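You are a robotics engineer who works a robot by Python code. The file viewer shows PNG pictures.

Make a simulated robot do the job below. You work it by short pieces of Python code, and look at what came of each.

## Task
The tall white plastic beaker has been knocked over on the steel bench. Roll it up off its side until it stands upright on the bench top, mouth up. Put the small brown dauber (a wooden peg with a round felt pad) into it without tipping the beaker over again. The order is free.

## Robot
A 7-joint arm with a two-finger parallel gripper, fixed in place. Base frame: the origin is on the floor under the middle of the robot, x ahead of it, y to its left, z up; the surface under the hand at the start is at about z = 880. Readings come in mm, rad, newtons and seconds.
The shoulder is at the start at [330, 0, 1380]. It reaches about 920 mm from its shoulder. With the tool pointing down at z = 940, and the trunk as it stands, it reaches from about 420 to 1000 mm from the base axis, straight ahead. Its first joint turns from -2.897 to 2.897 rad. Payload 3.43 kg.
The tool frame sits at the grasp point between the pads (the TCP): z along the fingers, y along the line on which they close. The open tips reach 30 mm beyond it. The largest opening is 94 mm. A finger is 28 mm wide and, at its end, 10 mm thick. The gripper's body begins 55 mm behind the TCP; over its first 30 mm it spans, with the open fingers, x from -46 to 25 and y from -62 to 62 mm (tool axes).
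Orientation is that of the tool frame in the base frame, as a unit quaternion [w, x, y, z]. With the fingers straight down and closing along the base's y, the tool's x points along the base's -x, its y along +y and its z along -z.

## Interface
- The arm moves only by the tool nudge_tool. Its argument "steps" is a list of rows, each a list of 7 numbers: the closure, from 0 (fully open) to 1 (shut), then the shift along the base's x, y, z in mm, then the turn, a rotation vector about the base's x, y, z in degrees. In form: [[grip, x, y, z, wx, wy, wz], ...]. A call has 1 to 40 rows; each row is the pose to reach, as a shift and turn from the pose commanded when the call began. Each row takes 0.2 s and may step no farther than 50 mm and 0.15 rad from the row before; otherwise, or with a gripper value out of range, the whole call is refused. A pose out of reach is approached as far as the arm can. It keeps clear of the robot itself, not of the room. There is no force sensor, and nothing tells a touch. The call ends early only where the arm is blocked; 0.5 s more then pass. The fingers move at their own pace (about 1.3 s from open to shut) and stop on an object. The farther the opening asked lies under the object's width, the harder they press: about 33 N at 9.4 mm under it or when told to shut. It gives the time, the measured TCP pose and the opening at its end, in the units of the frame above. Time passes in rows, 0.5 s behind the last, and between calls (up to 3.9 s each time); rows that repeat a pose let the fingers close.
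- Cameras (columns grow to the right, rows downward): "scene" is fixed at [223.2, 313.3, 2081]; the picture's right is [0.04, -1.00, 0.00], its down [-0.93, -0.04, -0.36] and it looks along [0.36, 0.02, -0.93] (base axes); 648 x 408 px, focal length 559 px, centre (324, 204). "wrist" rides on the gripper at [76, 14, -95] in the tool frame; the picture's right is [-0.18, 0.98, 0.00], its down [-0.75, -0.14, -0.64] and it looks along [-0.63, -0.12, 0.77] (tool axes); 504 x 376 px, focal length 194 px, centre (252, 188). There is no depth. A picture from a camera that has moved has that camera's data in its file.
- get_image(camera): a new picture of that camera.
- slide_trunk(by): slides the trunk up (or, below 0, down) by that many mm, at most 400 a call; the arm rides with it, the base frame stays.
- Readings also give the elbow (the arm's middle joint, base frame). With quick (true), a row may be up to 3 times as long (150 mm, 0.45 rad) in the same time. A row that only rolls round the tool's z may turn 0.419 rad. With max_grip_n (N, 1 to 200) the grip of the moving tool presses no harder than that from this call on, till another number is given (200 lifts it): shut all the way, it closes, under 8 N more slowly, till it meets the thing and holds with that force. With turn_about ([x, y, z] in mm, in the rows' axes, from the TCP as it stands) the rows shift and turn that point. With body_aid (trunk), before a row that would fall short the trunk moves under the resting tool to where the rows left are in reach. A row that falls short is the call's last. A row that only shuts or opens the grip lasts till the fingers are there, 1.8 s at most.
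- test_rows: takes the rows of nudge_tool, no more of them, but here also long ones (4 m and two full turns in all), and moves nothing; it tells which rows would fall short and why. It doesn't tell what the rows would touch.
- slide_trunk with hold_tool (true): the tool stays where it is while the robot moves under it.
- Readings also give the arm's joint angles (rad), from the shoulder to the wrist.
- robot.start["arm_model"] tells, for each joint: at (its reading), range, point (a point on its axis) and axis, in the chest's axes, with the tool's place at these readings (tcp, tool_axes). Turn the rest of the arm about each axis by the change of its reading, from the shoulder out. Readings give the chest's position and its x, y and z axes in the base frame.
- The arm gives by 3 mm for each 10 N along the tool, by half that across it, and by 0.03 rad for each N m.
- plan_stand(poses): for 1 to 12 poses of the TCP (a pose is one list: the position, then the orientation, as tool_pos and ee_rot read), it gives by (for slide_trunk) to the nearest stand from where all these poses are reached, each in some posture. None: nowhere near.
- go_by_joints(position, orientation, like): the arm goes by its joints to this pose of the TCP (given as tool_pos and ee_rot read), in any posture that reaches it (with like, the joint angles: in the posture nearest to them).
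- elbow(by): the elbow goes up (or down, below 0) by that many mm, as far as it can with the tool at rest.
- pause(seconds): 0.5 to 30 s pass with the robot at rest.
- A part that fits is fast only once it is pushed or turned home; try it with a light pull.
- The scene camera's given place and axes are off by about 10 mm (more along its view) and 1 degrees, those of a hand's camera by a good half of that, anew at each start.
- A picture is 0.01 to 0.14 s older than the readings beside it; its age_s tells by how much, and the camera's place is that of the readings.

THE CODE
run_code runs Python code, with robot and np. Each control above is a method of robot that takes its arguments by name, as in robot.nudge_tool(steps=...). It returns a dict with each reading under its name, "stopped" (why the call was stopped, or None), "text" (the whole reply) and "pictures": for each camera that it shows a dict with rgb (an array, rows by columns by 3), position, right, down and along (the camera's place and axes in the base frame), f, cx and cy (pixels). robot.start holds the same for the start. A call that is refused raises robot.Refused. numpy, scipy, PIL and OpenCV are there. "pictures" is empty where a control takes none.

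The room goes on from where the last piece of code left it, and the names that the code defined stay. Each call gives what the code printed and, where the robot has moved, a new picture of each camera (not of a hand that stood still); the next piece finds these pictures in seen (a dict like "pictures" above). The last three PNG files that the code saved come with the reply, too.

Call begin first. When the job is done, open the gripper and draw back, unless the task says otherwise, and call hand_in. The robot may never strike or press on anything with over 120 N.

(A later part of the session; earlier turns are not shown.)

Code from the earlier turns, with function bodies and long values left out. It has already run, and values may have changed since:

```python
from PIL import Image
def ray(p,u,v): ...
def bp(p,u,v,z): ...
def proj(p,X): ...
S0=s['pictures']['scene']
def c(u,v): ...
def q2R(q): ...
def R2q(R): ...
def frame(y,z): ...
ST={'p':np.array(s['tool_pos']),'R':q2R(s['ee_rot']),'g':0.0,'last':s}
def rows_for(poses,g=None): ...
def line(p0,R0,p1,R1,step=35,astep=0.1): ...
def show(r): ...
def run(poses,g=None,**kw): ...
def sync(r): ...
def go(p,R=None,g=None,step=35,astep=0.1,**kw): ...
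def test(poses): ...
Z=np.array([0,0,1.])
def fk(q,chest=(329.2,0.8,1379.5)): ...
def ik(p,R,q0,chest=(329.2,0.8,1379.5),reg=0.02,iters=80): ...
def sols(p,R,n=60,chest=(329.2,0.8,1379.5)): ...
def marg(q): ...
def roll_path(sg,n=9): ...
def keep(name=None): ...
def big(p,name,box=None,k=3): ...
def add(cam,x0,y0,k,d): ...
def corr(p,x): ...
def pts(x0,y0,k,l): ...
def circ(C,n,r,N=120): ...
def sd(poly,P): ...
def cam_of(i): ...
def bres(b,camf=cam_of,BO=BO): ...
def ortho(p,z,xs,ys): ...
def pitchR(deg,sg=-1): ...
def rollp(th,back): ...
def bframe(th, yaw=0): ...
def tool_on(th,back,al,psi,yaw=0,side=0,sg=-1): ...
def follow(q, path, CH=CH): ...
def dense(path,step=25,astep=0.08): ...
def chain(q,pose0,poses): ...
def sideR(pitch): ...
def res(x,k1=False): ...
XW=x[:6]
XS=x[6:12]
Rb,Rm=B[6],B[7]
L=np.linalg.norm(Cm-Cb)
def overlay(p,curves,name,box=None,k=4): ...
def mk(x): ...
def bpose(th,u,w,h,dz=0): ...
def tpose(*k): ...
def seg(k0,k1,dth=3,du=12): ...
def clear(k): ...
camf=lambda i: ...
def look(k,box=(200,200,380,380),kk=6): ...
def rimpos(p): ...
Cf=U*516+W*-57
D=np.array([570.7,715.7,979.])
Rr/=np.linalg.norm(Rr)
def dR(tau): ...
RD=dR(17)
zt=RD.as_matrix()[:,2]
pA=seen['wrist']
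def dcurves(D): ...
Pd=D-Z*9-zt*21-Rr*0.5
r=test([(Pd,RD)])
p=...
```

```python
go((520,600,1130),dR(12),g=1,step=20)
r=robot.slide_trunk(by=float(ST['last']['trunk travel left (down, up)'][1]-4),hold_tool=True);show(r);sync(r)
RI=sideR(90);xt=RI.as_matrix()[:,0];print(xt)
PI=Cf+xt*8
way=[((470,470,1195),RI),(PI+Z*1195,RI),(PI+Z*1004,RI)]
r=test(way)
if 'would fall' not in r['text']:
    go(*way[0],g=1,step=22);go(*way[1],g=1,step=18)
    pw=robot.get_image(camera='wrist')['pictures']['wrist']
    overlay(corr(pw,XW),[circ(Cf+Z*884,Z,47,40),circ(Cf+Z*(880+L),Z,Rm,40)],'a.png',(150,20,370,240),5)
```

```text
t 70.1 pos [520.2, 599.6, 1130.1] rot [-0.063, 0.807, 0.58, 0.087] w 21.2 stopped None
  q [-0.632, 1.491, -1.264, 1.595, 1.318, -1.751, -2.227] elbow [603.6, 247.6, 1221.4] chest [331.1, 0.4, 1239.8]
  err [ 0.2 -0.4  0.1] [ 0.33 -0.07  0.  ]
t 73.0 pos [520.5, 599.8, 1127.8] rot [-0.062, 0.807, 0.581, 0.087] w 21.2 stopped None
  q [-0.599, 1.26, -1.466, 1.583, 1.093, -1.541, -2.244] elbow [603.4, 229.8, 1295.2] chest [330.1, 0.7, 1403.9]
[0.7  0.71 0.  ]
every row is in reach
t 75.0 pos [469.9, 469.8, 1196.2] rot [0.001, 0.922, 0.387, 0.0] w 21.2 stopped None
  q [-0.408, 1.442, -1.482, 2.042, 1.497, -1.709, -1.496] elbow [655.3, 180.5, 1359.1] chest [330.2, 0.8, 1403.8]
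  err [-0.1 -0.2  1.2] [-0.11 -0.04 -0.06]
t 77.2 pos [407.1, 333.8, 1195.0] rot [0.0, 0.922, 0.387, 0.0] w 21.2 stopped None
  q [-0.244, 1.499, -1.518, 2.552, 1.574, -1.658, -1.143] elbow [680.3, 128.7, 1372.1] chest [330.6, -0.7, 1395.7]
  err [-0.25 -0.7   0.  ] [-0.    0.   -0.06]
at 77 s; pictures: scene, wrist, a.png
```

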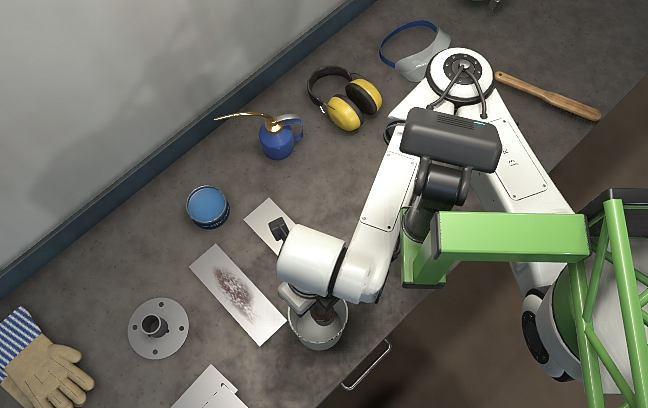

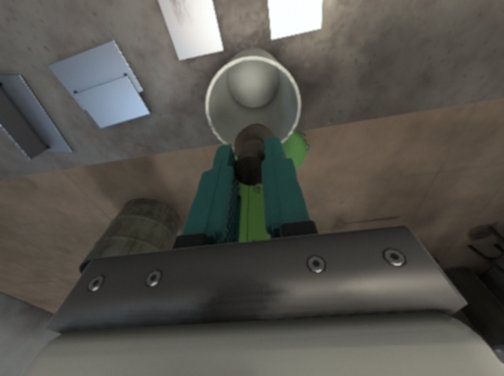

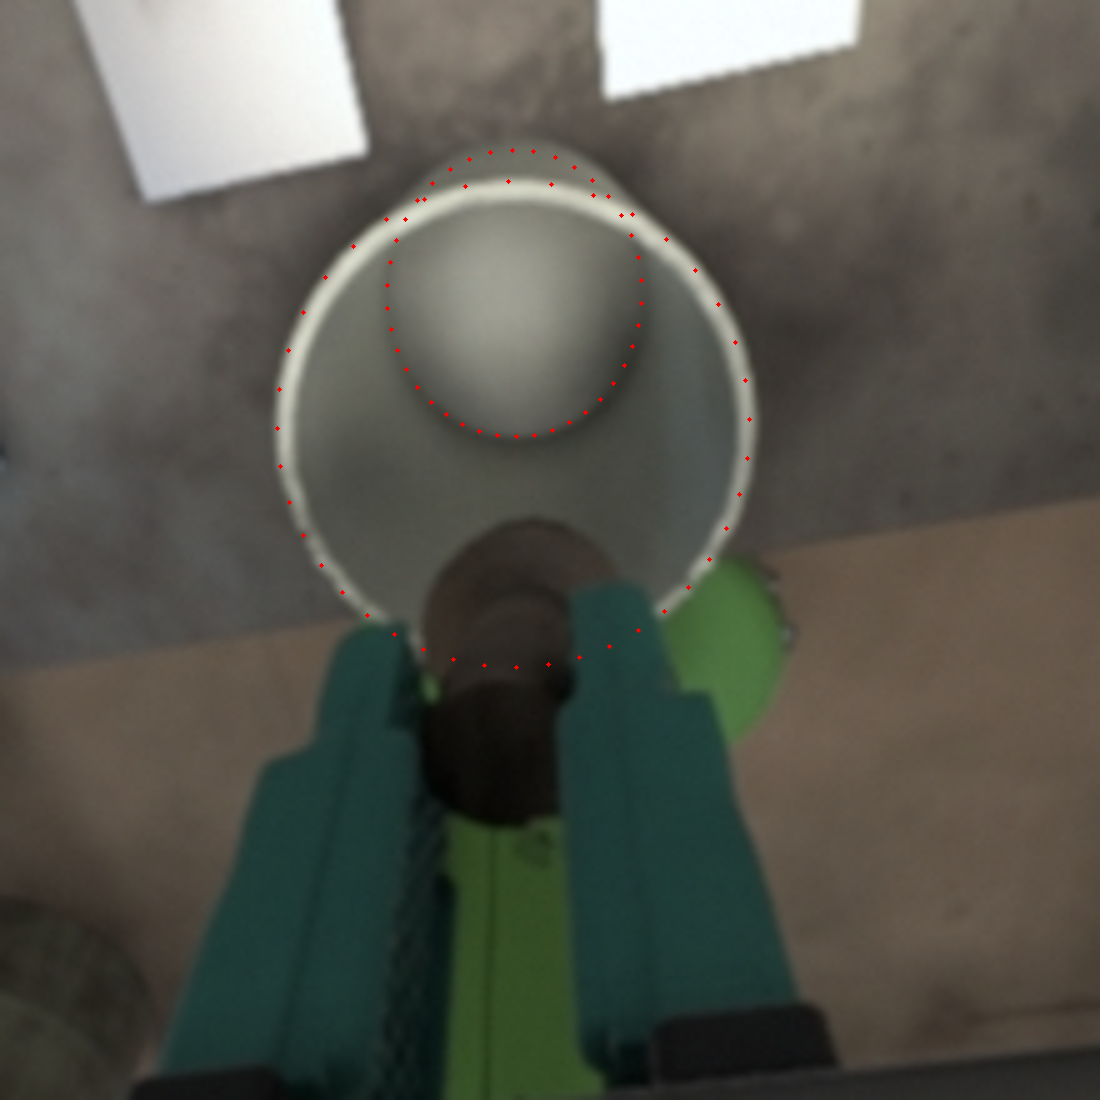

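```python
go(PI+Z*1050,RI,g=1,step=12)
pw=robot.get_image(camera='wrist')['pictures']['wrist']
overlay(corr(pw,XW),[circ(Cf+Z*884,Z,47,40),circ(Cf+Z*(880+L),Z,Rm,60)],'a.png',(80,0,430,280),4)
```

```text
t 80.1 pos [405.3, 334.8, 1051.1] rot [0.0, 0.922, 0.387, -0.001] w 21.2 stopped None
  q [-0.22, 1.283, -1.953, 2.438, 1.098, -1.555, -1.22] elbow [668.1, 108.8, 1279.7] chest [330.5, -0.7, 1395.8]
  err [-2.05  0.3   1.1 ] [-0.04  0.11 -0.06]
at 80 s; pictures: scene, wrist, a.png
```

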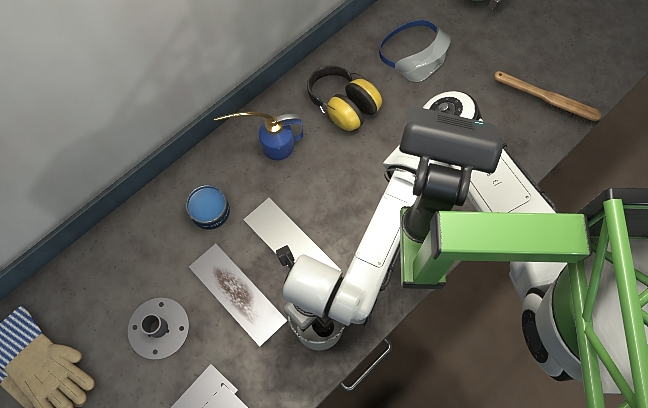

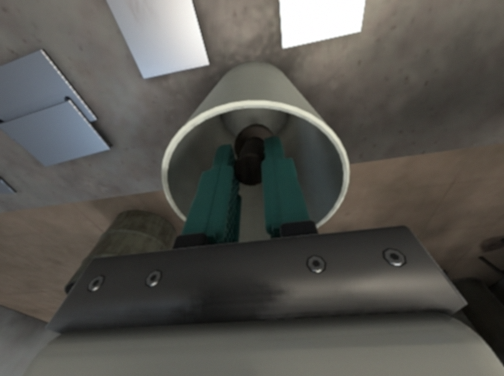

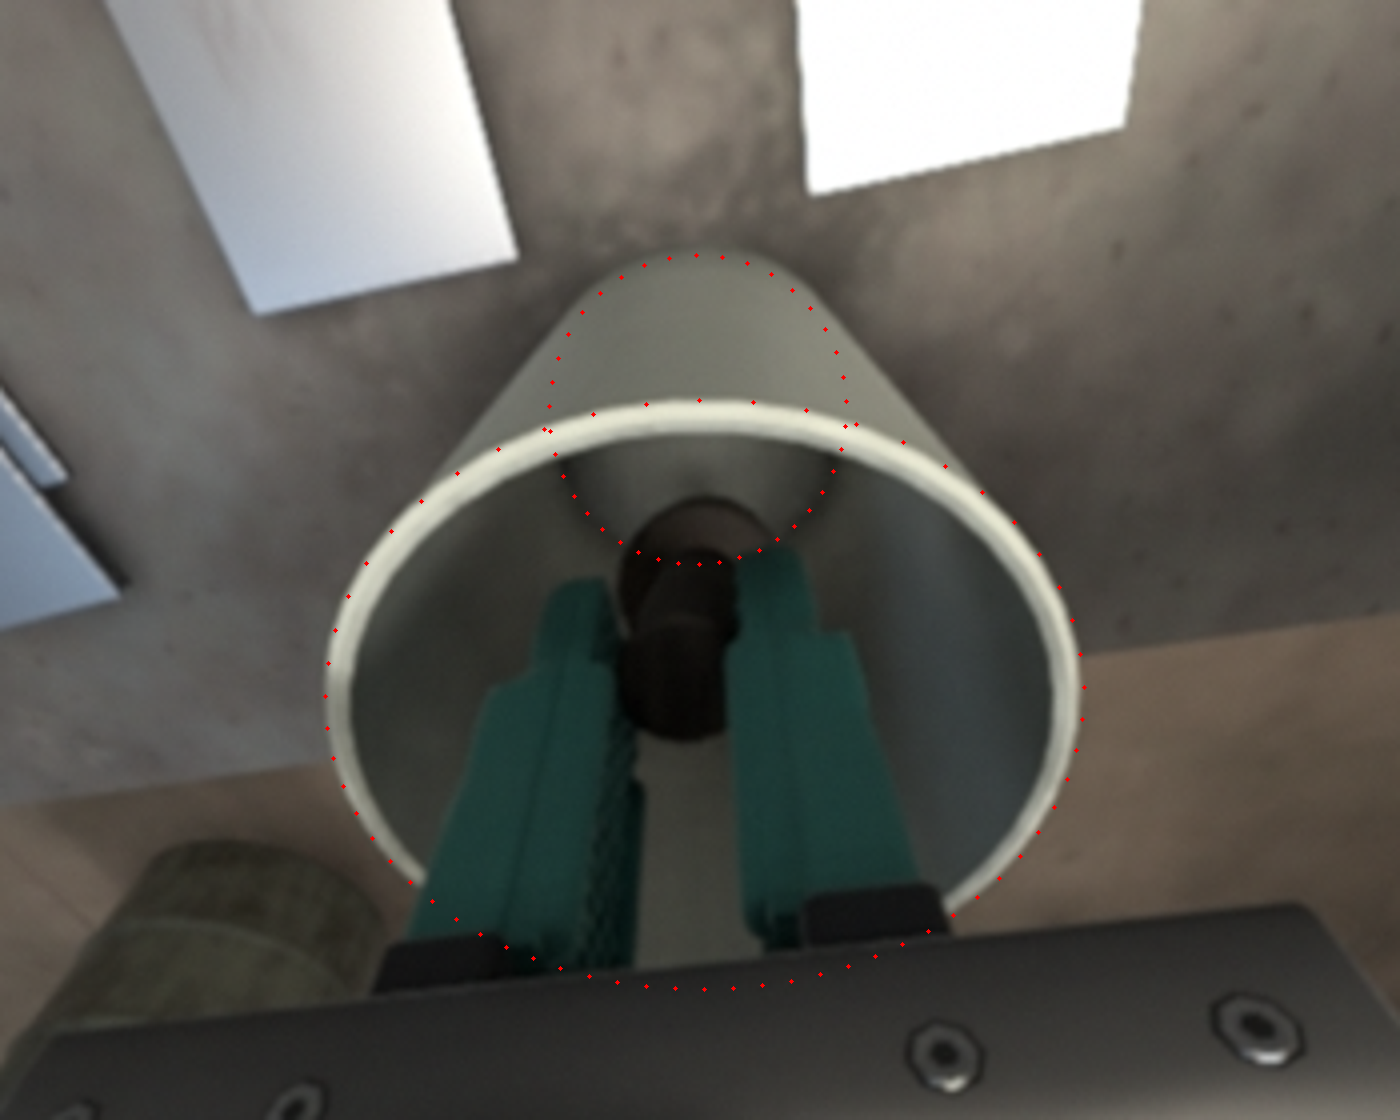

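```python
go(PI+Z*1003,RI,g=1,step=6)
pw=robot.get_image(camera='wrist')['pictures']['wrist']
overlay(corr(pw,XW),[circ(Cf+Z*884,Z,47,40),circ(Cf+Z*(880+L),Z,Rm,60)],'a.png',(30,0,480,300),3)
```

```text
t 82.1 pos [407.8, 333.8, 1003.1] rot [0.001, 0.922, 0.387, 0.0] w 21.2 stopped None
  q [-0.211, 1.222, -2.066, 2.361, 0.977, -1.499, -1.255] elbow [658.3, 101.8, 1251.4] chest [330.5, -0.8, 1395.8]
  err [ 0.45 -0.7   0.1 ] [-0.11 -0.04 -0.06]
at 82 s; pictures: scene, wrist, a.png
```

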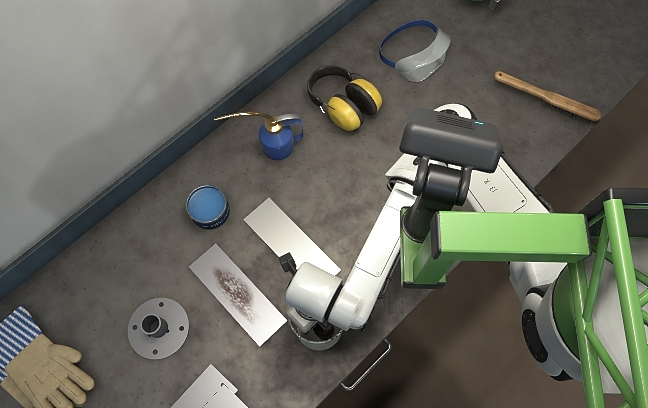

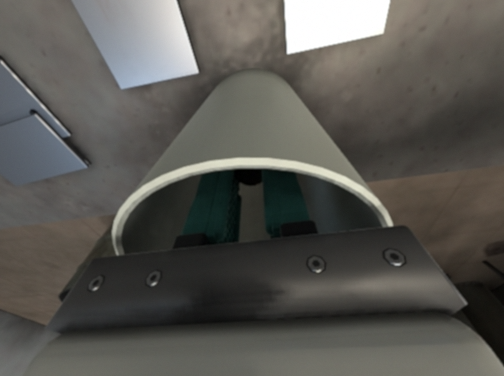

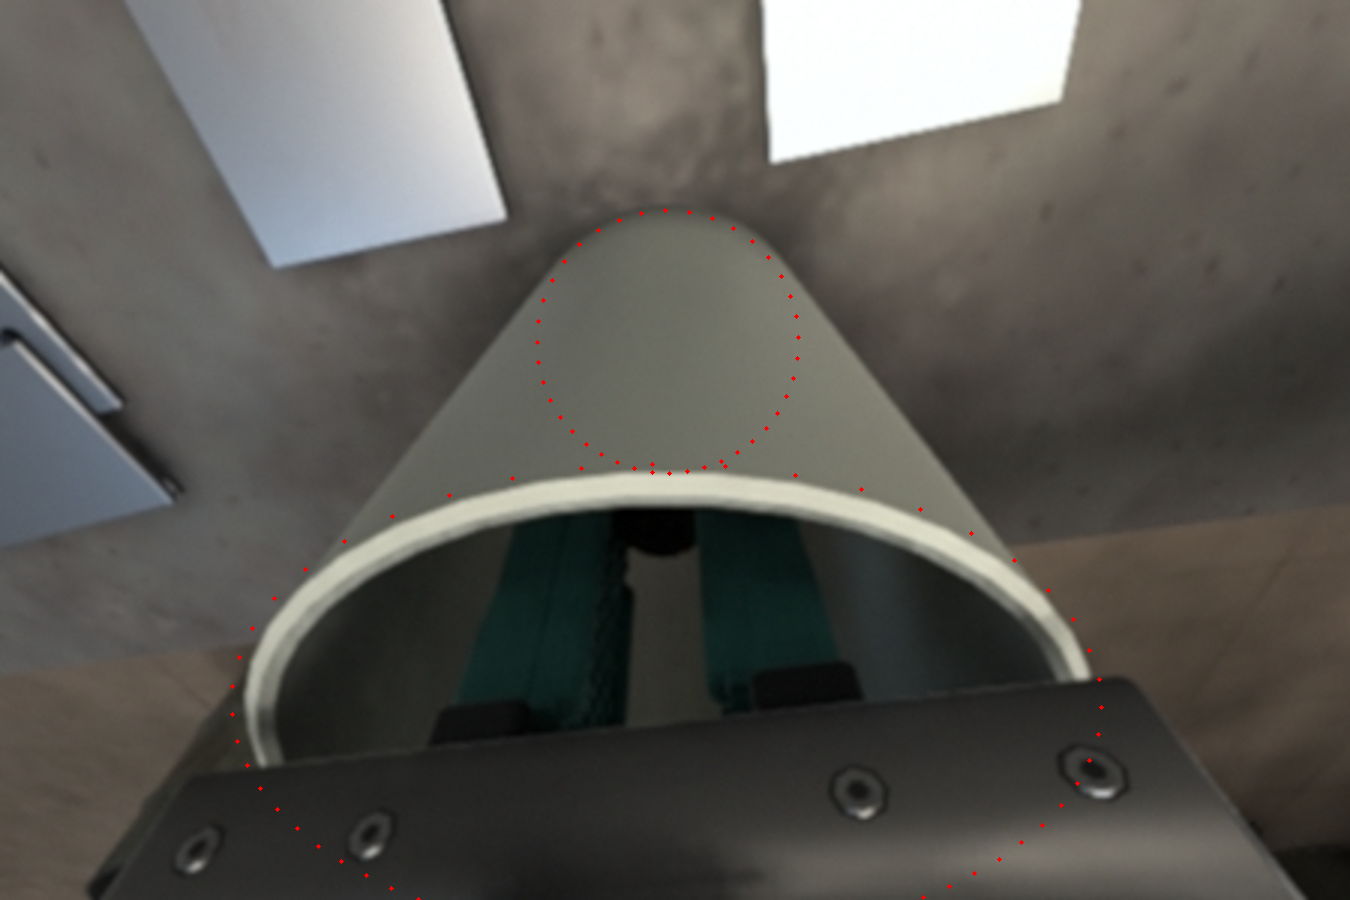

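```python
P=PI+Z*1001
run([(P,RI,1),(P,RI,1),(P,RI,0.78),(P,RI,0.74),(P,RI,0.70),(P,RI,0.64),(P,RI,0.64)])
robot.pause(seconds=1.0)
if ST['last']['gripper_width']>28:
    go(PI+Z*1060,RI,g=0.64,step=10)
    go(PI+Z*1150,RI,g=0.64,step=18)
pw=robot.get_image(camera='wrist')['pictures']['wrist']
overlay(corr(pw,XW),[circ(Cf+Z*(880+L),Z,Rm,40)],'a.png',(150,20,370,240),5)
```

```text
t 83.7 pos [407.0, 333.2, 1001.5] rot [0.0, 0.922, 0.387, -0.001] w 33.6 stopped None
  q [-0.209, 1.22, -2.07, 2.361, 0.974, -1.497, -1.255] elbow [655.7, 102.1, 1253.4] chest [330.5, -0.8, 1395.7]
  err [-0.35 -1.3   0.5 ] [-0.04  0.11 -0.06]
t 86.3 pos [407.0, 334.0, 1060.5] rot [0.0, 0.922, 0.387, -0.001] w 33.6 stopped None
  q [-0.22, 1.3, -1.934, 2.454, 1.124, -1.559, -1.213] elbow [666.8, 110.7, 1287.5] chest [329.3, 0.8, 1397.7]
  err [-0.35 -0.5   0.5 ] [-0.04  0.11 -0.06]
t 87.8 pos [406.5, 334.3, 1153.0] rot [0.0, 0.922, 0.387, -0.001] w 33.6 stopped None
  q [-0.236, 1.421, -1.658, 2.539, 1.414, -1.644, -1.162] elbow [678.1, 123.6, 1338.0] chest [329.4, 0.8, 1397.7]
  err [-0.85 -0.2   3.  ] [-0.04  0.11 -0.06]
at 88 s; pictures: scene, wrist, a.png
```

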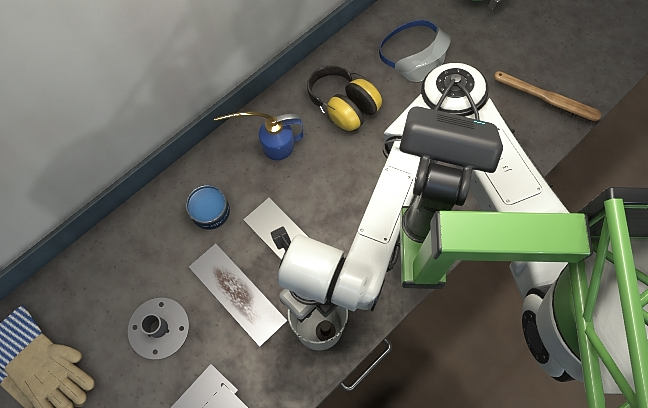

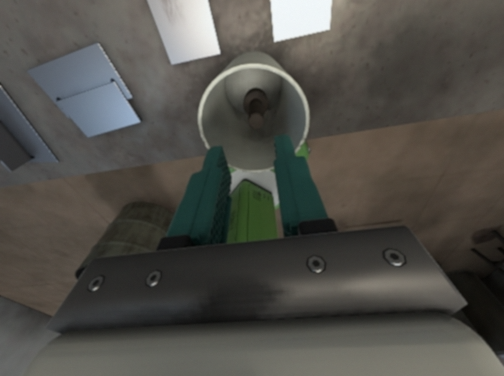

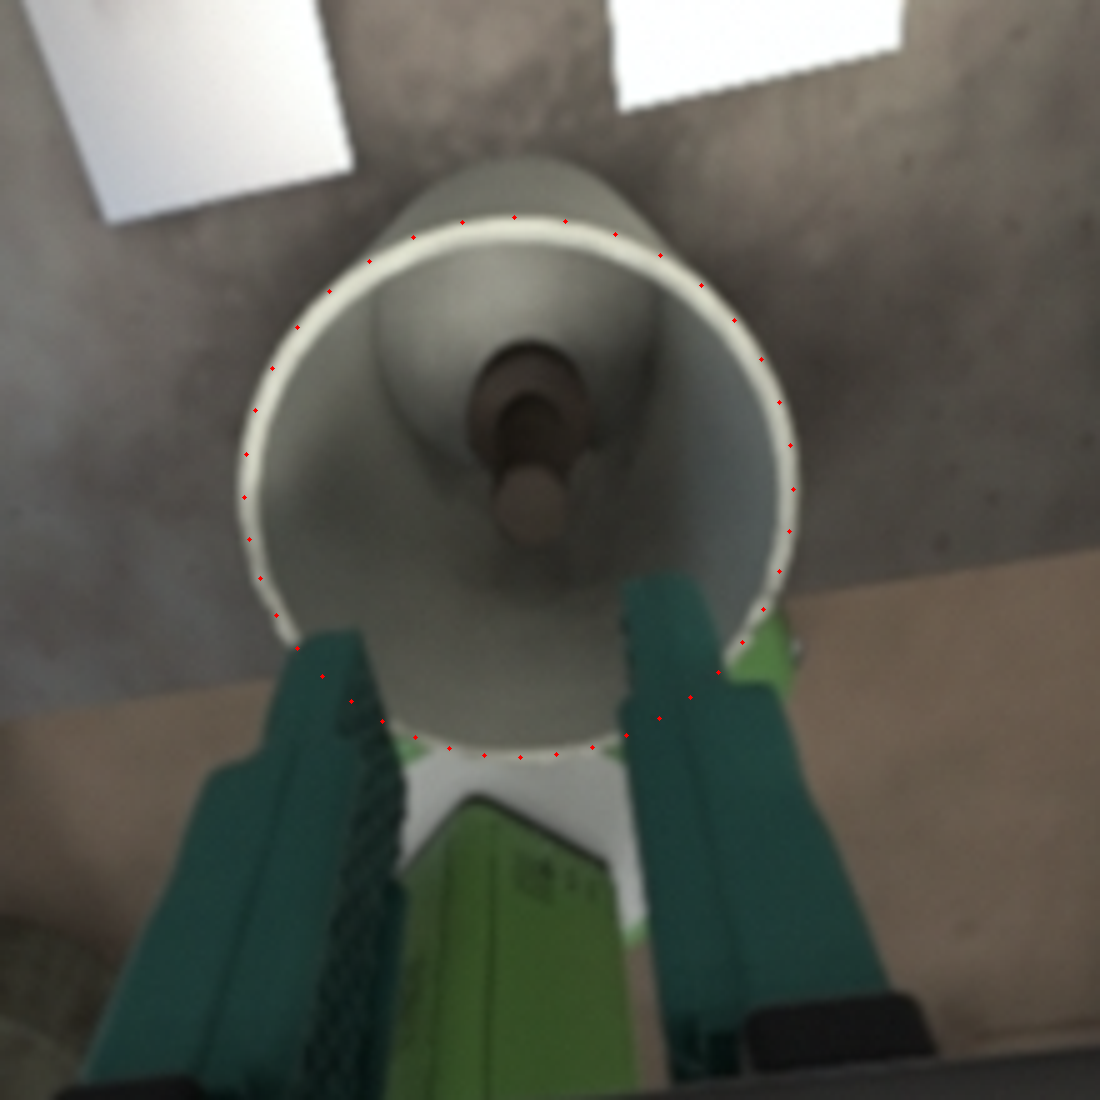

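```python
way=[((520,350,1190),RI),((700,200,1250),RI)]
r=test(way)
if 'would fall' not in r['text']:
    go(*way[0],g=0.0,step=25);go(*way[1],g=0.0,step=35)
robot.pause(seconds=3)
psn=robot.get_image(camera='scene')['pictures']['scene']
a=Image.fromarray(S0['rgb']);b=Image.fromarray(psn['rgb'])
Image.blend(a,b,0.5).resize((1296,816),Image.BICUBIC).save('a.png')
overlay(corr(psn,XS),[circ(Cf+Z*880,Z,Rb,30),circ(Cf+Z*(880+L),Z,Rm,30)],'b.png',(230,230,400,400),6)
```

```text
every row is in reach
t 89.2 pos [516.6, 349.2, 1193.5] rot [-0.001, 0.921, 0.389, -0.003] w 93.9 stopped None
  q [-0.051, 1.518, -1.506, 2.372, 1.585, -1.648, -1.518] elbow [697.6, 55.7, 1370.4] chest [330.5, -0.6, 1388.4]
  err [-3.4 -0.8  3.5] [-0.03  0.36  0.2 ]
t 91.1 pos [697.7, 200.6, 1249.9] rot [-0.001, 0.921, 0.389, -0.002] w 93.9 stopped None
  q [0.487, 1.552, -1.419, 2.286, 1.662, -1.695, -2.135] elbow [675.8, -140.3, 1409.8] chest [330.0, 0.7, 1411.1]
  err [-2.3  0.6 -0.1] [0.02 0.26 0.2 ]
at 94 s; pictures: scene, wrist, a.png, b.png
```

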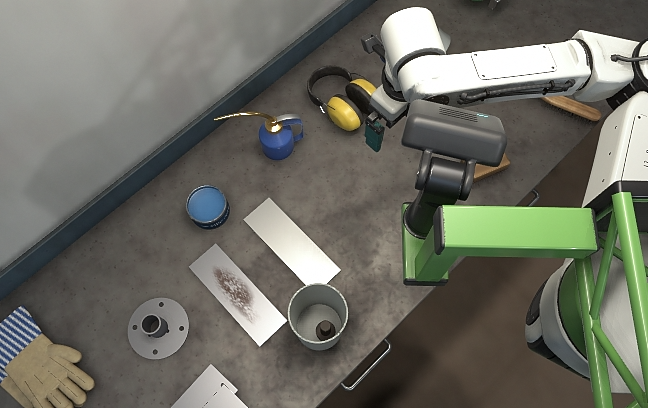

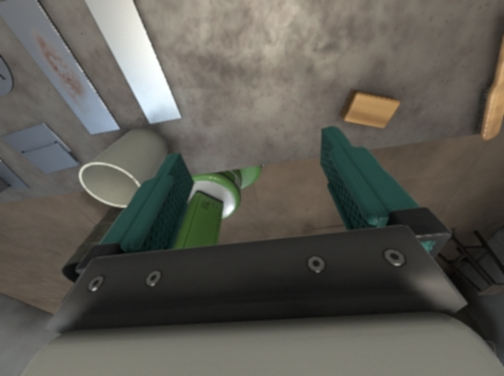

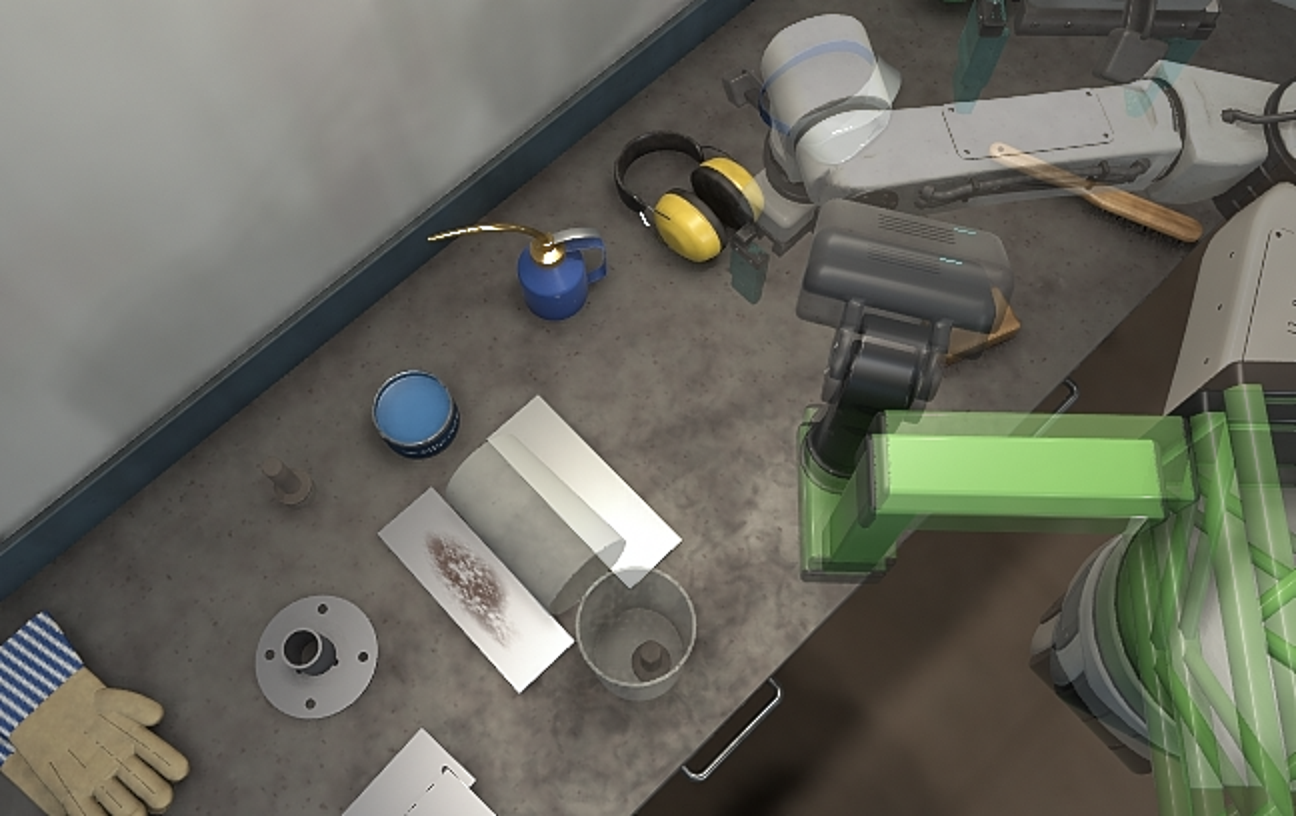

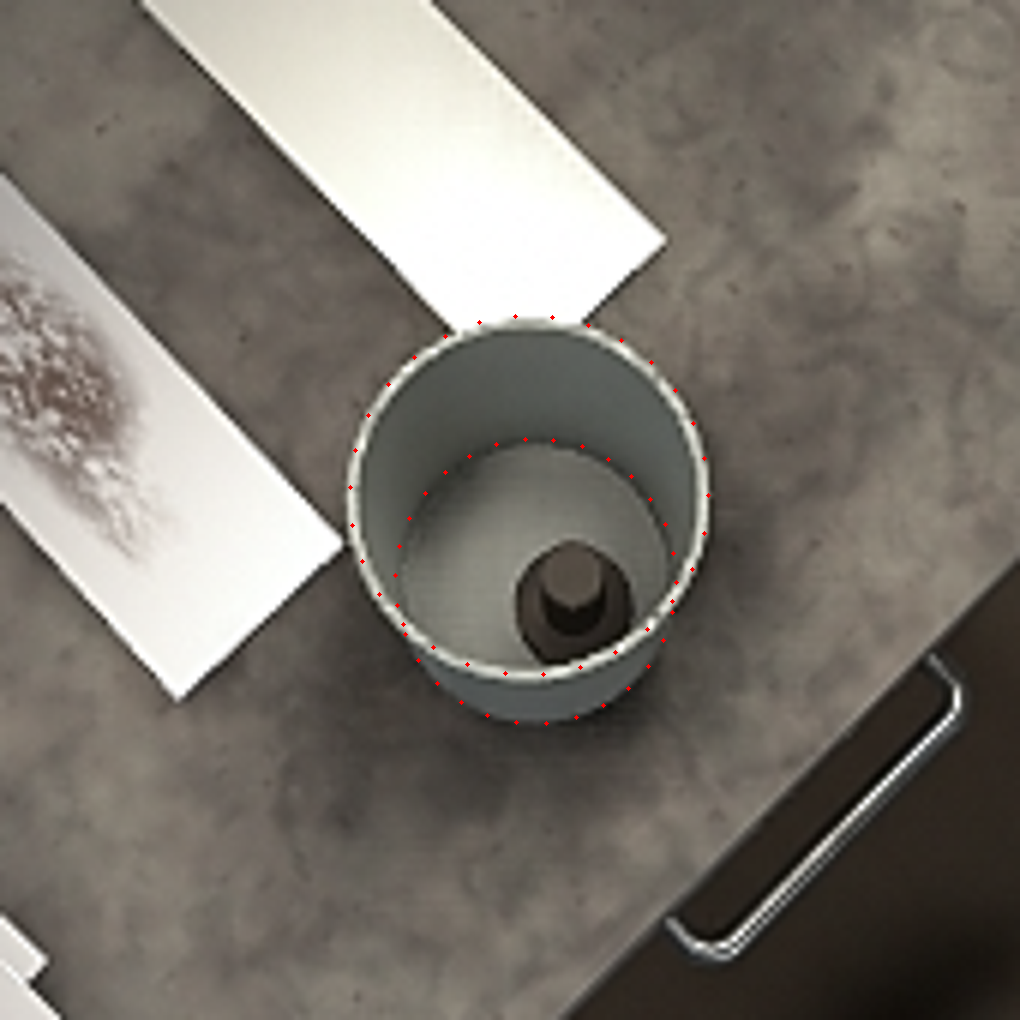

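Request:
hand_in()

```text
Handed in.
```

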